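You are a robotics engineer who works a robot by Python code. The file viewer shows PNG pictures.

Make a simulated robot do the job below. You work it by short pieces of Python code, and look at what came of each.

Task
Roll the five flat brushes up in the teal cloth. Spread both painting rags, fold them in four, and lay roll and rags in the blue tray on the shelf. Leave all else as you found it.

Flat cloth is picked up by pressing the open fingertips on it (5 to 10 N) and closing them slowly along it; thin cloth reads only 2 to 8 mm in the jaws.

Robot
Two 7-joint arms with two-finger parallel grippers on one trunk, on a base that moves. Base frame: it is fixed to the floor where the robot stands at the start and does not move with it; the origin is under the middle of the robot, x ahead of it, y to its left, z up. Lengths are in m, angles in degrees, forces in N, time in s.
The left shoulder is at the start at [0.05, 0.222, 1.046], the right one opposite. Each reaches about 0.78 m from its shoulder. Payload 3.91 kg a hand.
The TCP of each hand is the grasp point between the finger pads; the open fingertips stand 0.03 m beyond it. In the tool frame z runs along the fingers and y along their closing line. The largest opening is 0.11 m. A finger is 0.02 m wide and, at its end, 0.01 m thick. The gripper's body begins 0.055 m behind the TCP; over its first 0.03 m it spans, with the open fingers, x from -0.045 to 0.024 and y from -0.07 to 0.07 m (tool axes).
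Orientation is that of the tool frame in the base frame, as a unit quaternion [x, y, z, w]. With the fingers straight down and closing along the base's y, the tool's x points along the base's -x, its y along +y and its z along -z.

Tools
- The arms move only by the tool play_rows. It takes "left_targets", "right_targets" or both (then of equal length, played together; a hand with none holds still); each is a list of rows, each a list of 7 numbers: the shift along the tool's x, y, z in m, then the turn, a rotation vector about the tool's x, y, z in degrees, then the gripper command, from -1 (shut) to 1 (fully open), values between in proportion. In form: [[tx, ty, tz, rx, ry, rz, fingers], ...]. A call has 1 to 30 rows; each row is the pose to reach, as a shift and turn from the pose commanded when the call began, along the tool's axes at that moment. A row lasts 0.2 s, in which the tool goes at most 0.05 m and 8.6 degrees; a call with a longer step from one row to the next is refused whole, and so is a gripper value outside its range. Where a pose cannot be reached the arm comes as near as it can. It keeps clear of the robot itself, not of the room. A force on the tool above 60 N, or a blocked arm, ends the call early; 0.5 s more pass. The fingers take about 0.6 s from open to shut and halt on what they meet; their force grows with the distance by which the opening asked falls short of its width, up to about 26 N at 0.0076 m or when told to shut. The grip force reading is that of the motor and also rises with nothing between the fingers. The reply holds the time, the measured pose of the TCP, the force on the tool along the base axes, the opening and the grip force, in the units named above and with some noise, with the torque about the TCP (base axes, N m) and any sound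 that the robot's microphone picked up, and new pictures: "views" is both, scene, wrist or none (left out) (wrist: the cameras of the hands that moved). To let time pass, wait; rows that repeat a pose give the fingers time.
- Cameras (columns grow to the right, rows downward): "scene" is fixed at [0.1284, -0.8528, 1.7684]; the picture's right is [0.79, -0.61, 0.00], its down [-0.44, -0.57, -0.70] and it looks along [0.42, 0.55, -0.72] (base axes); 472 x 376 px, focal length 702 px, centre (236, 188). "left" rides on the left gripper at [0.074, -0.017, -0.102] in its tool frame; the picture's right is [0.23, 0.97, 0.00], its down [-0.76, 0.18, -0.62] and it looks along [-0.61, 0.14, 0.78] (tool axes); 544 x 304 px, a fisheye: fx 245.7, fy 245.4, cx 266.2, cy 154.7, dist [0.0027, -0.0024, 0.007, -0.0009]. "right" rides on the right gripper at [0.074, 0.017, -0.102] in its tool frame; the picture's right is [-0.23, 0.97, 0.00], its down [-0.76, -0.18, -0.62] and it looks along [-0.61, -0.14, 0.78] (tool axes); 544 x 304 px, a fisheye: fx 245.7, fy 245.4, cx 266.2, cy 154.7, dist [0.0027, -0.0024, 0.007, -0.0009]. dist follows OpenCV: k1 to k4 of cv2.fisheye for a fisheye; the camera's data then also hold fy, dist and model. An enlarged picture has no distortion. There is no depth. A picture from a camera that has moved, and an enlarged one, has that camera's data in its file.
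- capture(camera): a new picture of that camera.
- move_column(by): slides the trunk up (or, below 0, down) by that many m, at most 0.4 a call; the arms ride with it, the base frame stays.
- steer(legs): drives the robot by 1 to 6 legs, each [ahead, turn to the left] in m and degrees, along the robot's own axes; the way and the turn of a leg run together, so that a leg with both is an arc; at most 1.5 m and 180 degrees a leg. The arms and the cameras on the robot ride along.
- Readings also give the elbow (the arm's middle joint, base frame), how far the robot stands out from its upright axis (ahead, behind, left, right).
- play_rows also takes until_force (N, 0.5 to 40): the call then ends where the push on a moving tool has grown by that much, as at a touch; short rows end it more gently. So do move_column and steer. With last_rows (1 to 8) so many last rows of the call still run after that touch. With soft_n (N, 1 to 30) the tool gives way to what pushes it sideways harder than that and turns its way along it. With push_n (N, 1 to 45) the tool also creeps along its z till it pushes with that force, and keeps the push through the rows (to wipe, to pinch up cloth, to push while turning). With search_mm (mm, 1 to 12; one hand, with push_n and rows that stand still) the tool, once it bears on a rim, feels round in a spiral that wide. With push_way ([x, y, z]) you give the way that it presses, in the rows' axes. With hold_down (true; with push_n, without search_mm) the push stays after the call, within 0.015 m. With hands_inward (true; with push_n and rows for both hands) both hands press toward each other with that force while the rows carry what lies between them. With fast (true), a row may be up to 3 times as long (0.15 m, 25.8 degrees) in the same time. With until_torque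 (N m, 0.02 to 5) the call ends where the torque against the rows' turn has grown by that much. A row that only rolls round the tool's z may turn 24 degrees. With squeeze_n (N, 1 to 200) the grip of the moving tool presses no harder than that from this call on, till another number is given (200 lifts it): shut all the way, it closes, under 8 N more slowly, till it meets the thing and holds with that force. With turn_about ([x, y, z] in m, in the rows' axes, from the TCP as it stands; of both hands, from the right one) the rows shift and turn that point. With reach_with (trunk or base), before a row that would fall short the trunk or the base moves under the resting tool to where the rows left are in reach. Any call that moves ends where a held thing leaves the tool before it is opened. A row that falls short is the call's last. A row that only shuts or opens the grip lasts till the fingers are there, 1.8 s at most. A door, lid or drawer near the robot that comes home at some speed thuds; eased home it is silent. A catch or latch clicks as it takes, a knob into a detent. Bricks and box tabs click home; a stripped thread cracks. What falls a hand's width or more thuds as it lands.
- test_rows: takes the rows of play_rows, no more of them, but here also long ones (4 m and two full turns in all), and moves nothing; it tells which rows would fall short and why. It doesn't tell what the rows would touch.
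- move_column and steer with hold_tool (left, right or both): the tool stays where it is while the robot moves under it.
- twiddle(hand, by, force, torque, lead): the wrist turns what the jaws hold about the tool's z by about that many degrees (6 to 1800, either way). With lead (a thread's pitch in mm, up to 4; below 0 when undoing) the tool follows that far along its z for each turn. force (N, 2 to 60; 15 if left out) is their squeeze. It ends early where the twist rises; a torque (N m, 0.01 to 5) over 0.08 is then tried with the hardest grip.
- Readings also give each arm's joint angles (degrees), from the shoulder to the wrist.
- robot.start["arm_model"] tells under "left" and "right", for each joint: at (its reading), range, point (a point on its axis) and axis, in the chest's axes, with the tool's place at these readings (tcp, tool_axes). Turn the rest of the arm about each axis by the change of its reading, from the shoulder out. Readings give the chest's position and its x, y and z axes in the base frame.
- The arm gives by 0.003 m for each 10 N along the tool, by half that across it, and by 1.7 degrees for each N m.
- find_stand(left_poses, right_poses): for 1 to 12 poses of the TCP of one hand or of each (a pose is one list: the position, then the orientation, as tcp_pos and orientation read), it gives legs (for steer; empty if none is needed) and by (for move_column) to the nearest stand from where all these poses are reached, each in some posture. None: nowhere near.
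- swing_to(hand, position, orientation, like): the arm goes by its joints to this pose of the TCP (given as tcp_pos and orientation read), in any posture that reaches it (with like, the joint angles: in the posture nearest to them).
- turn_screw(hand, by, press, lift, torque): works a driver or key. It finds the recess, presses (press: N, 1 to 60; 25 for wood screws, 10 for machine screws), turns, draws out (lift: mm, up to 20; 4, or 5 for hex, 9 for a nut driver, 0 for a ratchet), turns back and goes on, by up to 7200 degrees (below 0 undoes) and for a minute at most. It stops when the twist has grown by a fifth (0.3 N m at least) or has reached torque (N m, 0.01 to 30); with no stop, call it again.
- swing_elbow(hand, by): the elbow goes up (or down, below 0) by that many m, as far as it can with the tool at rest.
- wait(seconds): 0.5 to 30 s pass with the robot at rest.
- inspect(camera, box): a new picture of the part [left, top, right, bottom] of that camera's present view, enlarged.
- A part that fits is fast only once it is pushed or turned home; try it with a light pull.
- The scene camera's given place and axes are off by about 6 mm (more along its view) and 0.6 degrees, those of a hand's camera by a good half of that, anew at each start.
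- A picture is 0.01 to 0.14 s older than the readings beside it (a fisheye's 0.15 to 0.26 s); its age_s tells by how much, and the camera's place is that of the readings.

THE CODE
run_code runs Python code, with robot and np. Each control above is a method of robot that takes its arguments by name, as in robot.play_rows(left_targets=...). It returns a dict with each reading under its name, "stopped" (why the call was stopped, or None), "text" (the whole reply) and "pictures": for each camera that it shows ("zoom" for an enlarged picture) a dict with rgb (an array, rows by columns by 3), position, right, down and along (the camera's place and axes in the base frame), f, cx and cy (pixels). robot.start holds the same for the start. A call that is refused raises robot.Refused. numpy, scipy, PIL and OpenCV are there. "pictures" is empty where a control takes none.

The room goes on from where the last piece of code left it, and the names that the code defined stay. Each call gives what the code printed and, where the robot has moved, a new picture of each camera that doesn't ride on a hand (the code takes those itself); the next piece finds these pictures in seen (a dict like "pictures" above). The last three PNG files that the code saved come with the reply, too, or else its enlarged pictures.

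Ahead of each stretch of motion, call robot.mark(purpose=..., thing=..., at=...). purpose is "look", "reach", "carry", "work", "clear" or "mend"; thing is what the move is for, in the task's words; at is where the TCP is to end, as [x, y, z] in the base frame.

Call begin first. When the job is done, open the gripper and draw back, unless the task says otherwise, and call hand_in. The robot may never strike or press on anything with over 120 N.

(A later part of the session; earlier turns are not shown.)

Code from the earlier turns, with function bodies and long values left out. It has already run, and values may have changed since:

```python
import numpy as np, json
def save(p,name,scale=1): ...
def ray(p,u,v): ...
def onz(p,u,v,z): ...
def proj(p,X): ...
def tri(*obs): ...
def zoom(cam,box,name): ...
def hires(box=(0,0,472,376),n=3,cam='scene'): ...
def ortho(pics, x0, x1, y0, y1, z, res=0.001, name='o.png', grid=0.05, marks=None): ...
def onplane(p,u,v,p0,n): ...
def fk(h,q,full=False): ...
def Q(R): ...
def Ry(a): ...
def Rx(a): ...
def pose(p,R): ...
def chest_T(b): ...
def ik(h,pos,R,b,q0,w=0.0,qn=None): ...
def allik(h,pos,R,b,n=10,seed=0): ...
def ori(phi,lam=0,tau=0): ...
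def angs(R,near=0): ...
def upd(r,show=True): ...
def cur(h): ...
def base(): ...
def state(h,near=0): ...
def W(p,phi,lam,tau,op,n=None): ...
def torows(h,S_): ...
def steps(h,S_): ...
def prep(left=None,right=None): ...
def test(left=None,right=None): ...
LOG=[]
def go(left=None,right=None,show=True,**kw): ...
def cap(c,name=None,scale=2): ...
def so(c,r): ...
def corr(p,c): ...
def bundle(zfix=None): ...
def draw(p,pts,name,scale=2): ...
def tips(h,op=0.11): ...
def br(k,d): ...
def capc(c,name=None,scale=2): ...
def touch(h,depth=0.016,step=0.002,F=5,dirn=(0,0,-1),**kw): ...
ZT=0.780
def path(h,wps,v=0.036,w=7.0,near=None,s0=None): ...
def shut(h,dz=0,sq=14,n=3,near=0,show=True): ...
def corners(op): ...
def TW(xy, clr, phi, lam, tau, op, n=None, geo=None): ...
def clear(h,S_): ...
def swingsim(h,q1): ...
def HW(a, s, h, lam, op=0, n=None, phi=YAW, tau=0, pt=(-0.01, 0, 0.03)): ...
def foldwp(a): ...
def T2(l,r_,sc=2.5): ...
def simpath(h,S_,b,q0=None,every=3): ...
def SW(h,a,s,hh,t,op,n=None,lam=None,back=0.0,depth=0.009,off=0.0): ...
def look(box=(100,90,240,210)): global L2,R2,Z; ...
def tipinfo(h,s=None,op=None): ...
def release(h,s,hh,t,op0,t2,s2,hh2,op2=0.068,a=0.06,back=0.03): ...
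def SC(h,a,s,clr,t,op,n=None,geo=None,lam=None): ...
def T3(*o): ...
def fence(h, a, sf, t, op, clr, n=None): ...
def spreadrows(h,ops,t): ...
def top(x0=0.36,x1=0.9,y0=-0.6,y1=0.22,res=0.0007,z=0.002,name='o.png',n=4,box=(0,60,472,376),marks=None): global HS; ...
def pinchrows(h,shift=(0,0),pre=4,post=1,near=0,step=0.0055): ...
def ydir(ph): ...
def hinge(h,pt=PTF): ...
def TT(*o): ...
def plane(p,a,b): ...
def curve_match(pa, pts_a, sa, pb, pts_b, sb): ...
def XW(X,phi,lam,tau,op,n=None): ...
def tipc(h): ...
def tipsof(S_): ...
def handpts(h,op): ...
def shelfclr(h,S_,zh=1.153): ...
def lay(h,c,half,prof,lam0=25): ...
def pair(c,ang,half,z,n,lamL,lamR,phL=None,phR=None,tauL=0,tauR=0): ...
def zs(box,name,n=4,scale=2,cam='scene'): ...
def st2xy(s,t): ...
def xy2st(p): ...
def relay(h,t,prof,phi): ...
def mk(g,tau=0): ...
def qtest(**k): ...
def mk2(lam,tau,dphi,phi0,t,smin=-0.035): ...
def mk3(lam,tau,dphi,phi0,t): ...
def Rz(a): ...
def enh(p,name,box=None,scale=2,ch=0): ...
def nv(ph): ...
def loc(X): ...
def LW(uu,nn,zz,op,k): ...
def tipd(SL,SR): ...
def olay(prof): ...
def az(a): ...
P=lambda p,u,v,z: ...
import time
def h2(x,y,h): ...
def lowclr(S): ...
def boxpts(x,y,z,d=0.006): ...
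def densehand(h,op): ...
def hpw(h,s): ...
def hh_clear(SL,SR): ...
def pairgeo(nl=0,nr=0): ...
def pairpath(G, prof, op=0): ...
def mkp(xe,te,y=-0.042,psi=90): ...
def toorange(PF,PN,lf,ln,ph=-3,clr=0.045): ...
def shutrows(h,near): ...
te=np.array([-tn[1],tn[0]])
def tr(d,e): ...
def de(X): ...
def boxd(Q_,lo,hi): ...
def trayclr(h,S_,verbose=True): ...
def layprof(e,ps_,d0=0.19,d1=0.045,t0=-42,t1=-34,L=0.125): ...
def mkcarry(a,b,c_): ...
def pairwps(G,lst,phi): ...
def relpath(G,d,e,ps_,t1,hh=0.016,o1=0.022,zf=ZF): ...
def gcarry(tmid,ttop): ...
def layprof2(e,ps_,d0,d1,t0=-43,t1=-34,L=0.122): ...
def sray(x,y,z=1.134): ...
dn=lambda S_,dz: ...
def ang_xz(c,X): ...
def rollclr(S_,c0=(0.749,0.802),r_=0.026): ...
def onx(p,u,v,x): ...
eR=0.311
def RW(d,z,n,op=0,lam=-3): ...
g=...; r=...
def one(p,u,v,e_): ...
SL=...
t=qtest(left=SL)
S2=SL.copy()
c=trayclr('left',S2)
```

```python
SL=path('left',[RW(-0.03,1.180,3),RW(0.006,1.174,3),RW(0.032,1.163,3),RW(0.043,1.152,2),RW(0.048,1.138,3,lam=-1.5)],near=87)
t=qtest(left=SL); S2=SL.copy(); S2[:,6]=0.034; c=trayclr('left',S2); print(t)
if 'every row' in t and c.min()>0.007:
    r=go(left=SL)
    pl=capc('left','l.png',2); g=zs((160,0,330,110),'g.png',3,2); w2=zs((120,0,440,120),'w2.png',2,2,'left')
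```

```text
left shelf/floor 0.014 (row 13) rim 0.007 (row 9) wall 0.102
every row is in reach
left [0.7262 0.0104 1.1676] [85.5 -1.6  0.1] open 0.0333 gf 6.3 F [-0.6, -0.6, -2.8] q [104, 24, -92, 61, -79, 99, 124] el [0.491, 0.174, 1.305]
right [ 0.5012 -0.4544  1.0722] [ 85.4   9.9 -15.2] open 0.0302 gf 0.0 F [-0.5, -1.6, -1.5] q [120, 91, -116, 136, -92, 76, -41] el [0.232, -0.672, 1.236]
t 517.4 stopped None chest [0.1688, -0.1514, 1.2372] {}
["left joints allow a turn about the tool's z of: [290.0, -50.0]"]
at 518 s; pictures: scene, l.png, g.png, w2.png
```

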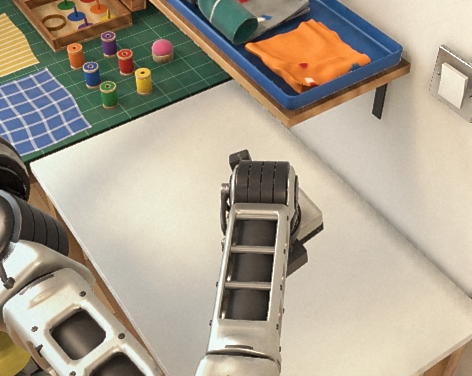

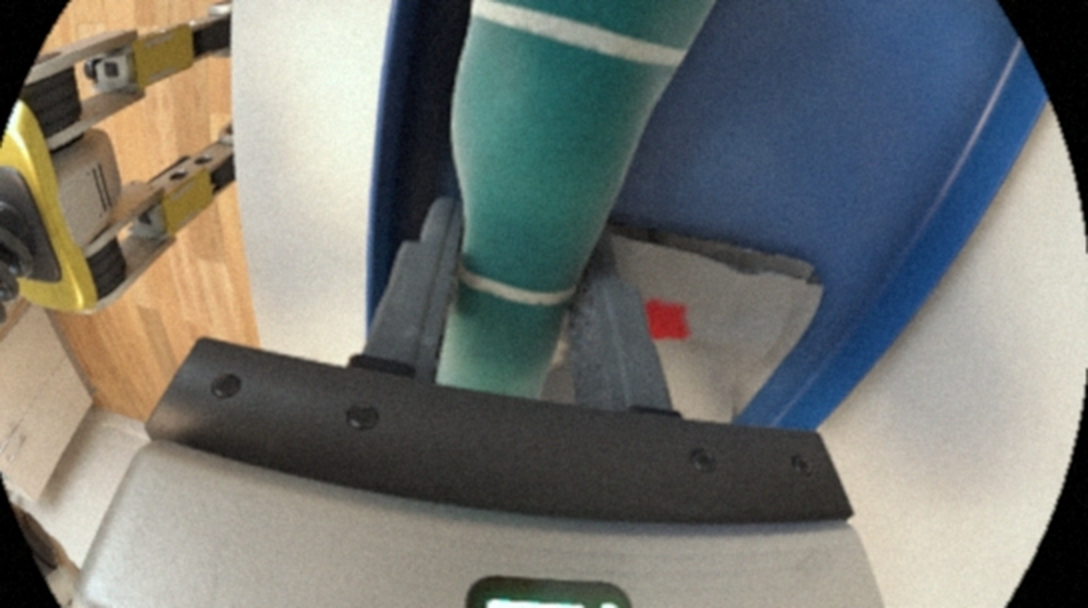

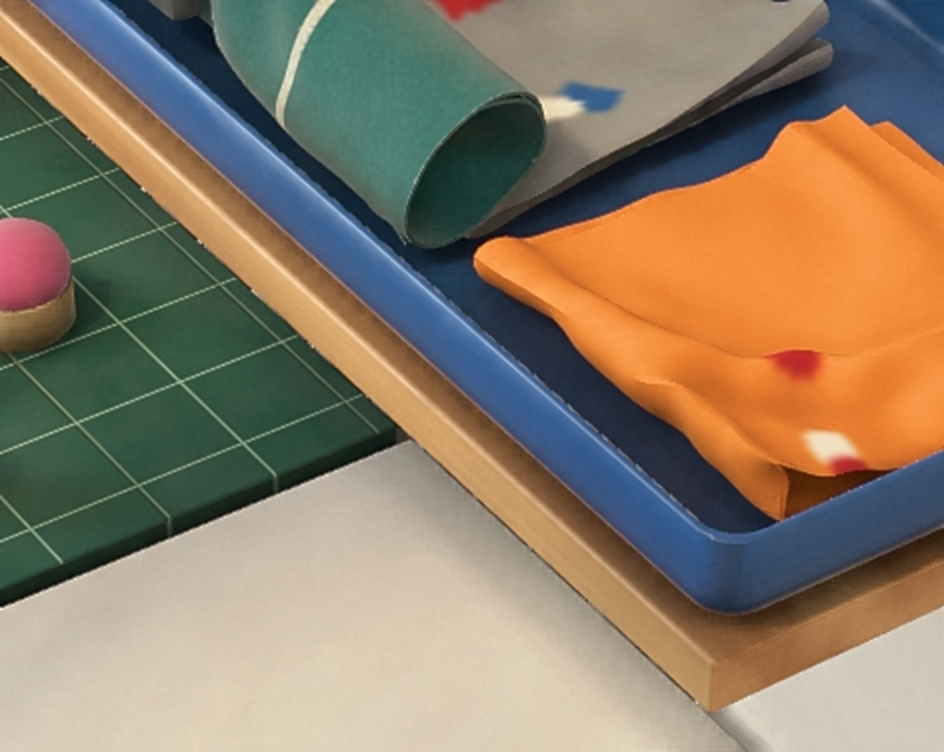

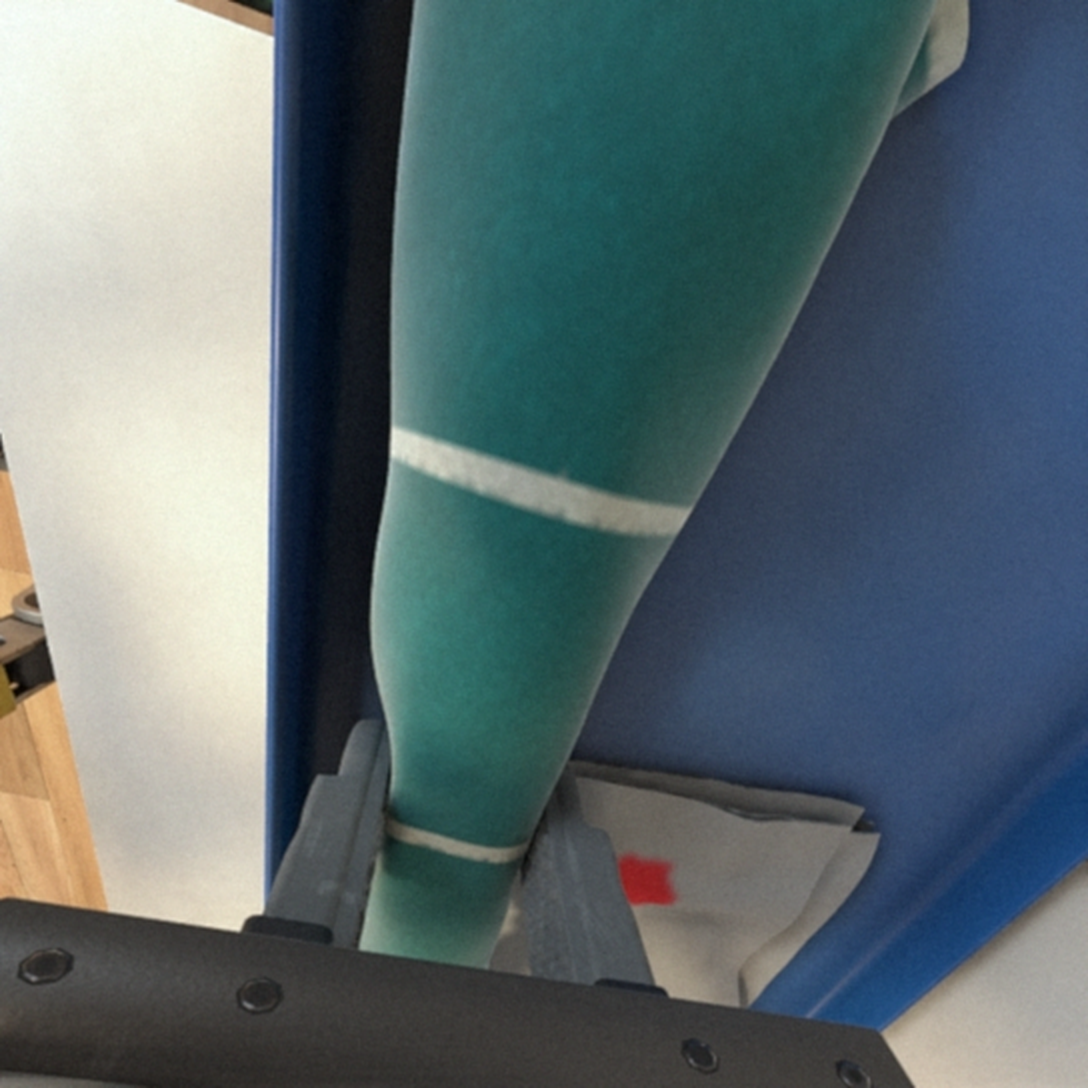

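```python
SL=path('left',[RW(0.050,1.137,2,0.044,-1.5),RW(0.054,1.137,2,0.058,-1.5),RW(0.054,1.138,2,0.060,-1.5),RW(0.054,1.165,3,0.062,-1),RW(0.05,1.225,3,0.062,0)],near=87)
t=qtest(left=SL); c=trayclr('left',SL); print(t)
if 'every row' in t and c.min()>0.006:
    robot.mark(purpose='clear',thing='roll of brushes',at=list(map(float,SL[-1,:3])))
    r=go(left=SL)
    pl=capc('left','l.png',2); g=zs((160,0,330,110),'g.png',3,2); w2=zs((110,0,450,60),'w2.png',3,2,'left')
```

```text
left shelf/floor 0.013 (row 1) rim 0.007 (row 7) wall 0.096
every row is in reach
left [0.7284 0.0087 1.2541] [85.5 -0.4 -0.3] open 0.0614 gf 0.0 F [-1.2, -1.0, -2.6] q [112, 17, -90, 47, -78, 109, 118] el [0.488, 0.138, 1.347]
right [ 0.5011 -0.4545  1.0723] [ 85.4   9.9 -15.2] open 0.0302 gf 0.0 F [-0.7, -1.4, -1.1] q [120, 91, -116, 136, -92, 76, -41] el [0.232, -0.672, 1.236]
t 521.3 stopped None chest [0.1687, -0.1514, 1.2372] {}
["left joints allow a turn about the tool's z of: [290.0, -50.0]"]
at 521 s; pictures: scene, l.png, g.png, w2.png
```

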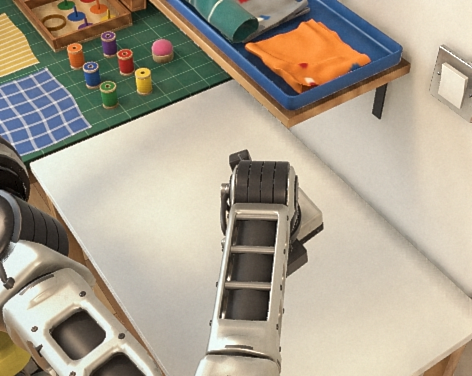

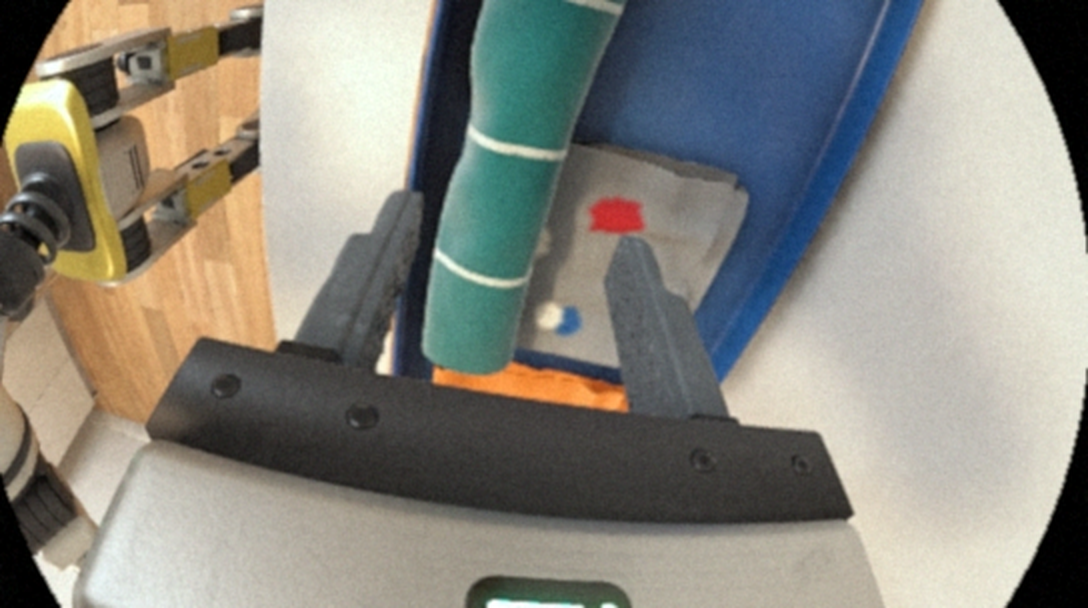

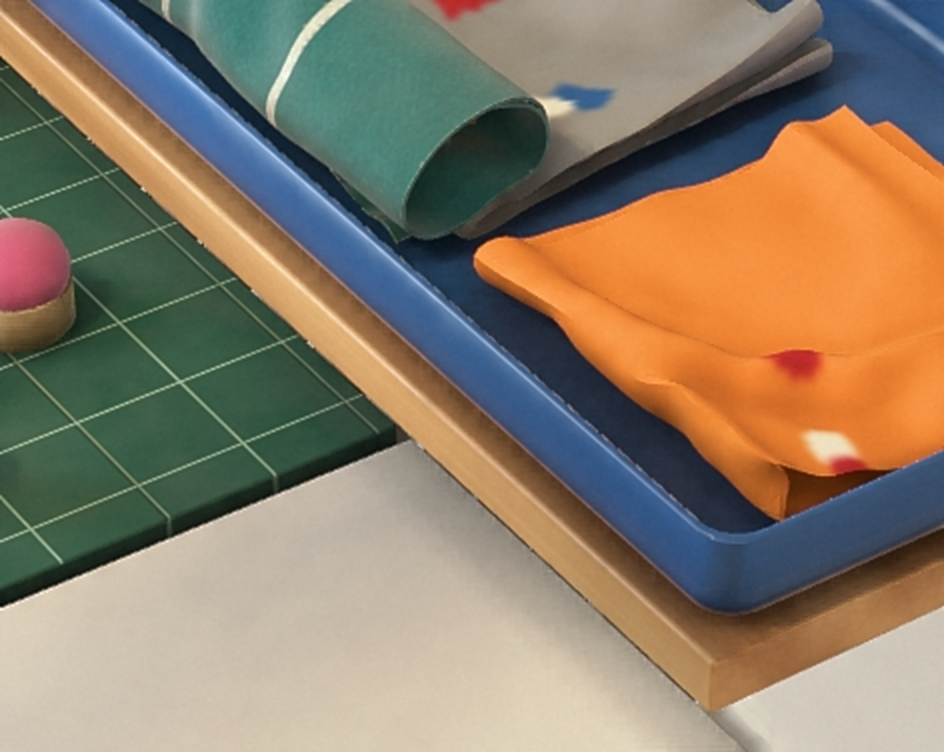

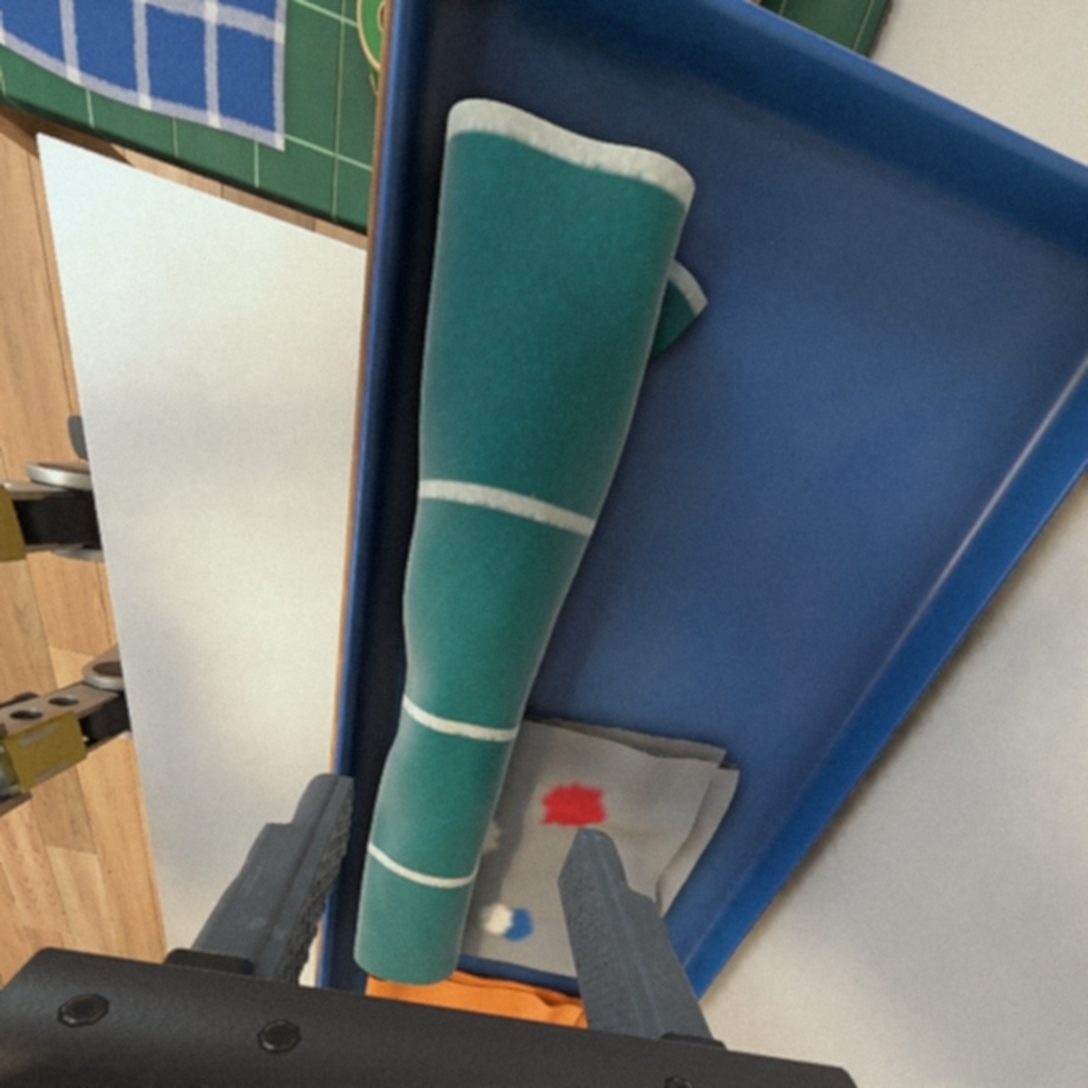

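```python
g=zs((262,0,322,45),'g.png',4,2)
a=zs((300,90,400,215),'a.png',4,2,'left')
```

```text
at 521 s; pictures: g.png, a.png
```

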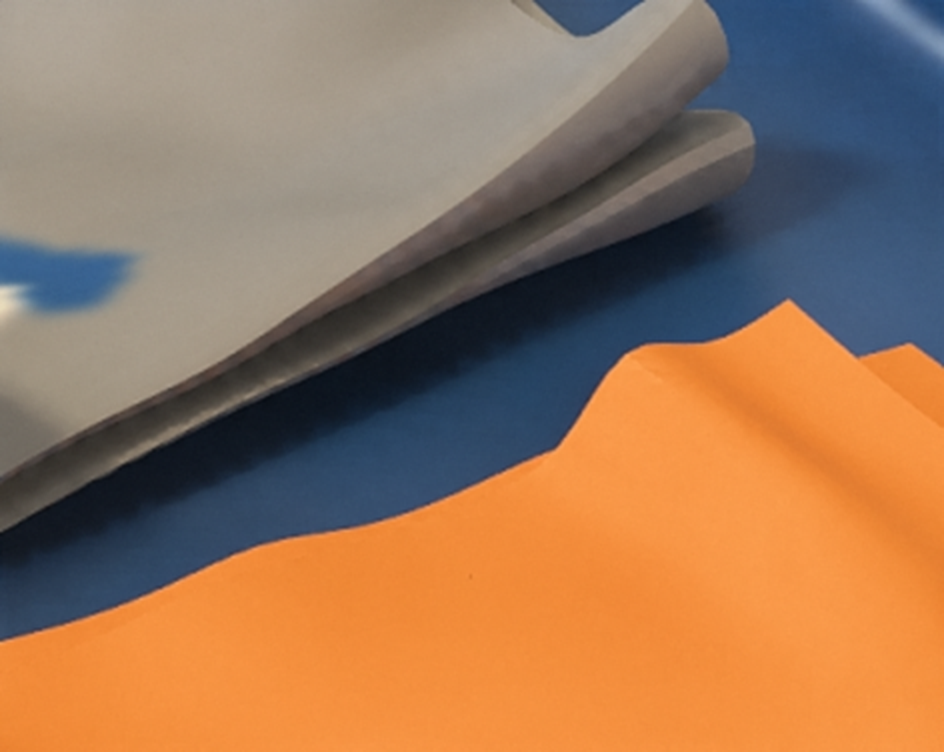

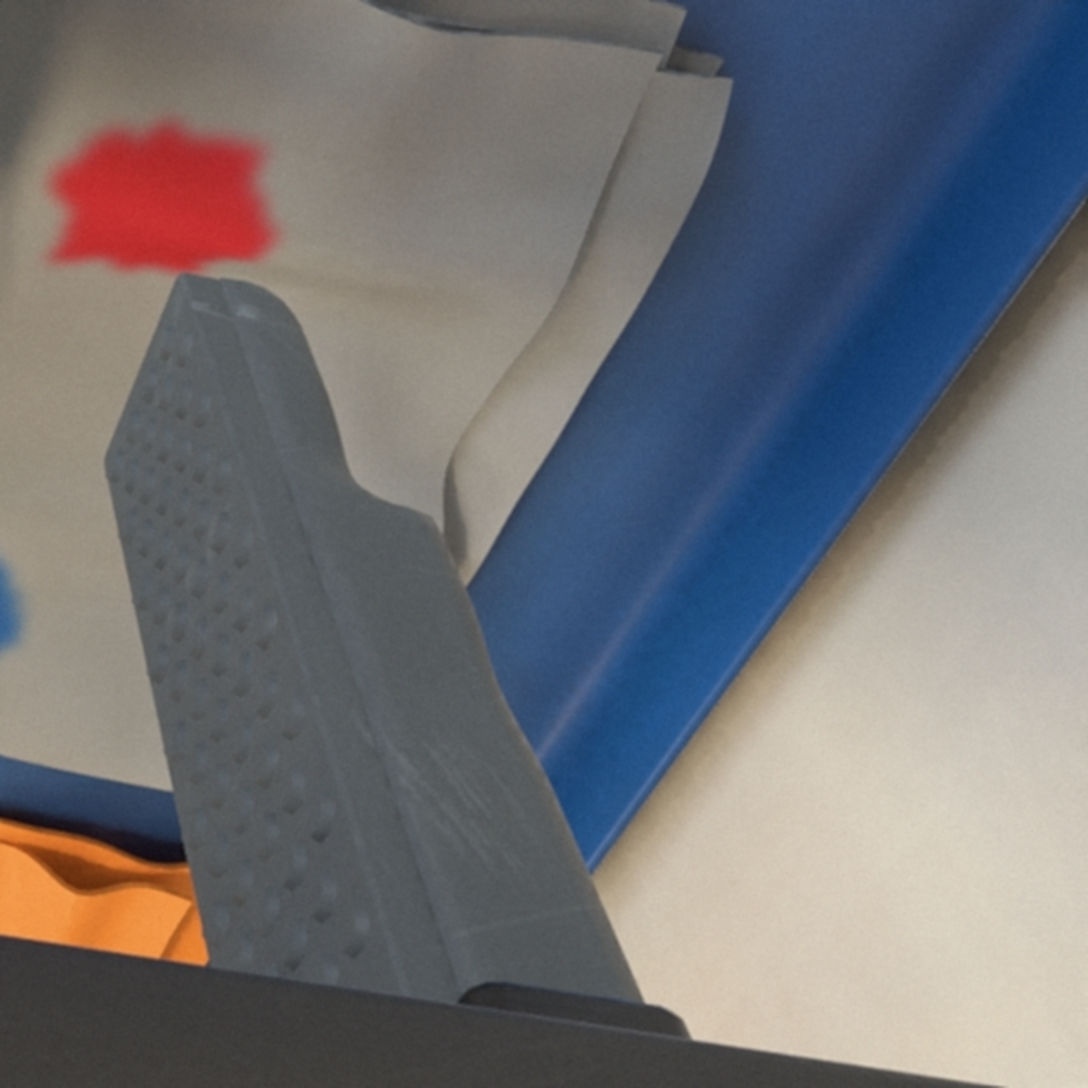

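```python
SL=path('left',[XW([0.64,0.035,1.235],85.5,0,-10,0.085,3),XW([0.55,0.08,1.19],85.5,0,-16,0.11,4)],near=87)
sr=state('right',87); SR=np.array([sr]*len(SL)); SR[:,6]=np.linspace(0.045,0.11,len(SL))
t=qtest(left=SL,right=SR); c=trayclr('left',SL); print(t)
if 'every row' in t and c.min()>0.02:
    robot.mark(purpose='clear',thing='blue tray with roll and rags',at=list(map(float,SL[-1,:3])))
    r=go(left=SL,right=SR)
time.sleep(1.0)
ps=capc('scene','s.png',2)
w2=zs((230,0,544,240),'w2.png',3,2,'left')
g=zs((160,0,420,125),'g.png',3,2)
print([l for x in LOG for l in x.split('\n') if any(k in l.lower() for k in ('sound','thud','click','crack','bump'))])
```

```text
left shelf/floor 0.101 (row 6) rim 0.078 (row 0) wall 0.138
every row is in reach
left [0.5408 0.0809 1.2205] [ 85.6   0.1 -16.1] open 0.11 gf 0.2 F [0.4, -0.9, -0.1] q [121, 62, -89, 123, -76, 97, 147] el [0.353, 0.325, 1.318]
right [ 0.5014 -0.4549  1.0723] [ 85.4   9.9 -15.1] open 0.11 gf 0.2 F [-0.8, -1.7, -1.9] q [120, 91, -116, 136, -92, 76, -42] el [0.232, -0.672, 1.236]
t 523.2 stopped None chest [0.1687, -0.1515, 1.2375] {}
["left joints allow a turn about the tool's z of: [320.0, -20.0]", "right joints allow a turn about the tool's z of: [210.0, -130.0]"]
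[]
at 523 s; pictures: scene, s.png, w2.png, g.png
```

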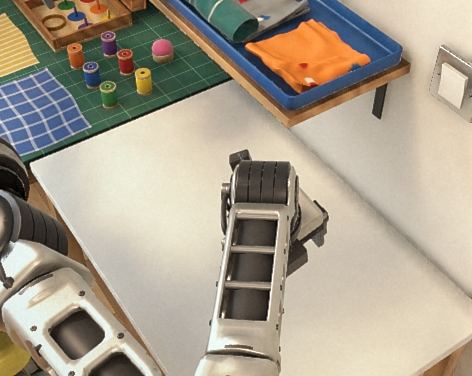

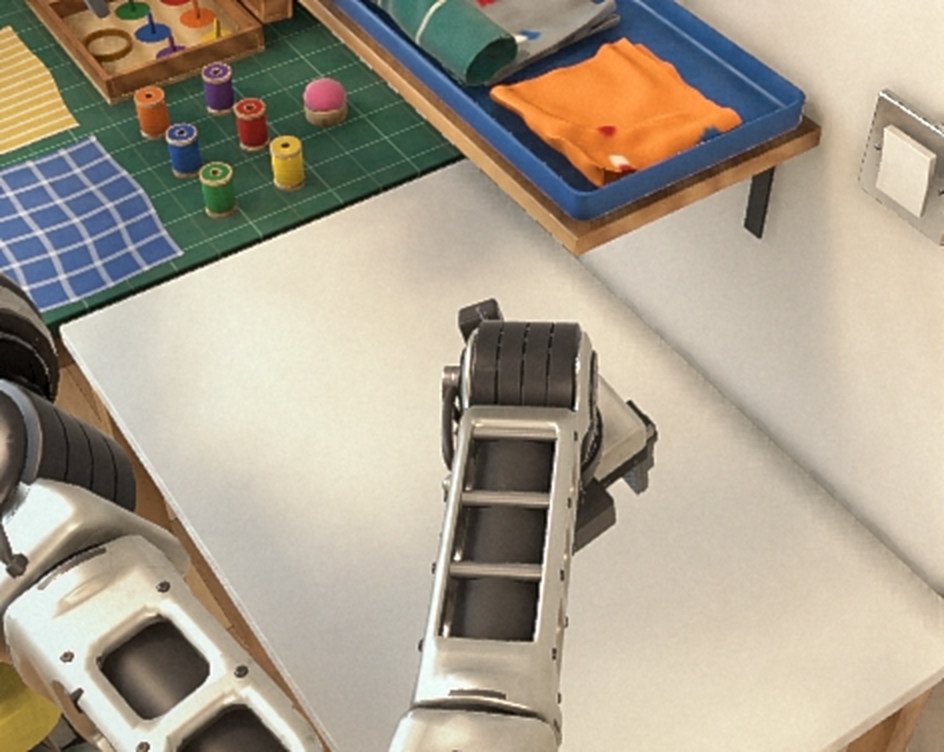

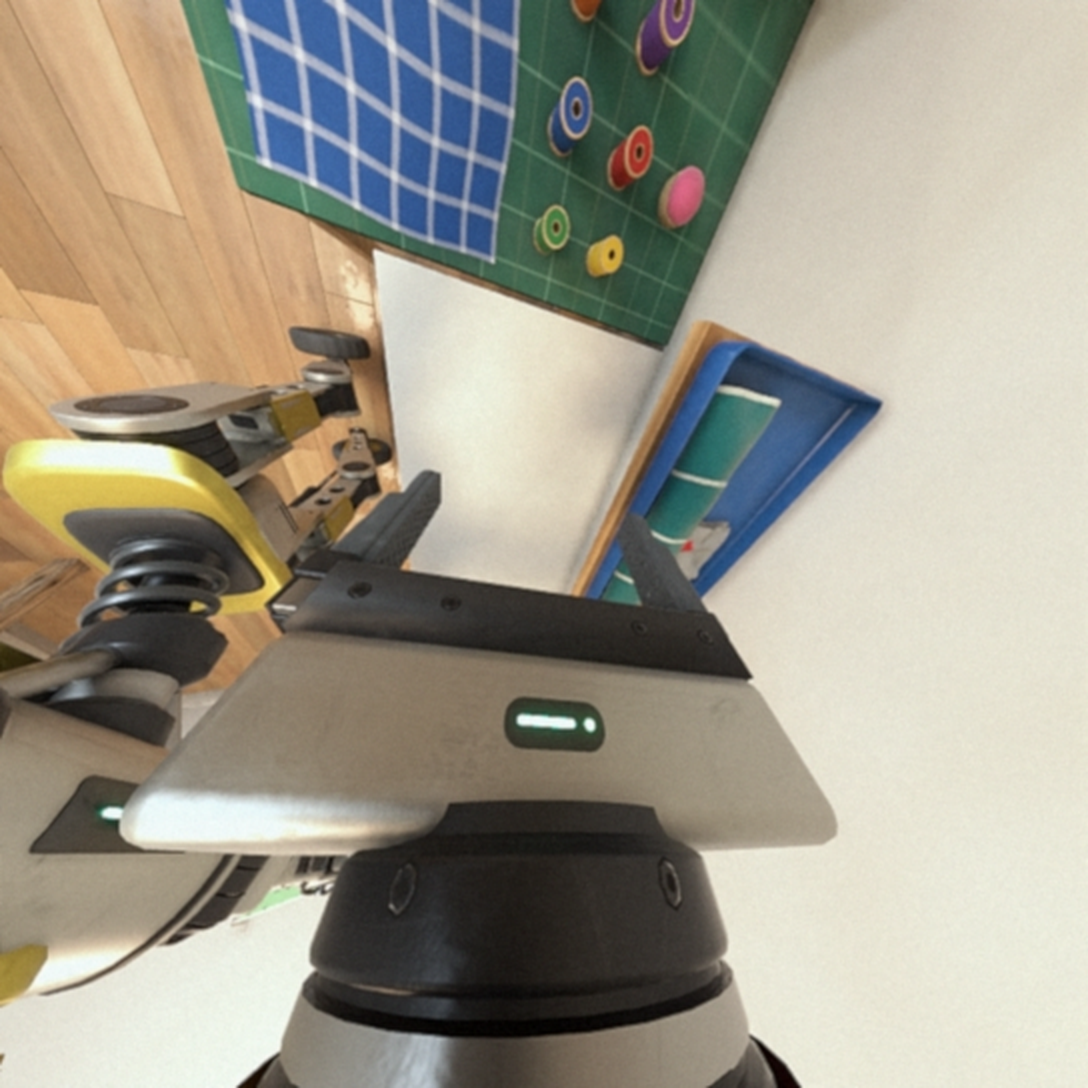

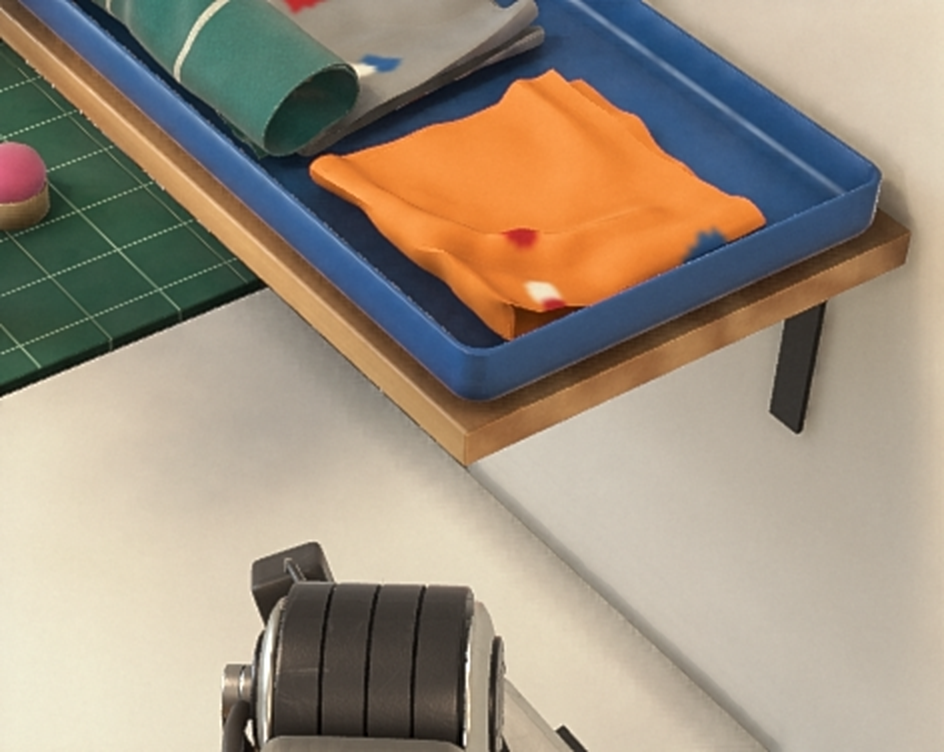

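Request:
hand_in()

```text
Handed in.
```

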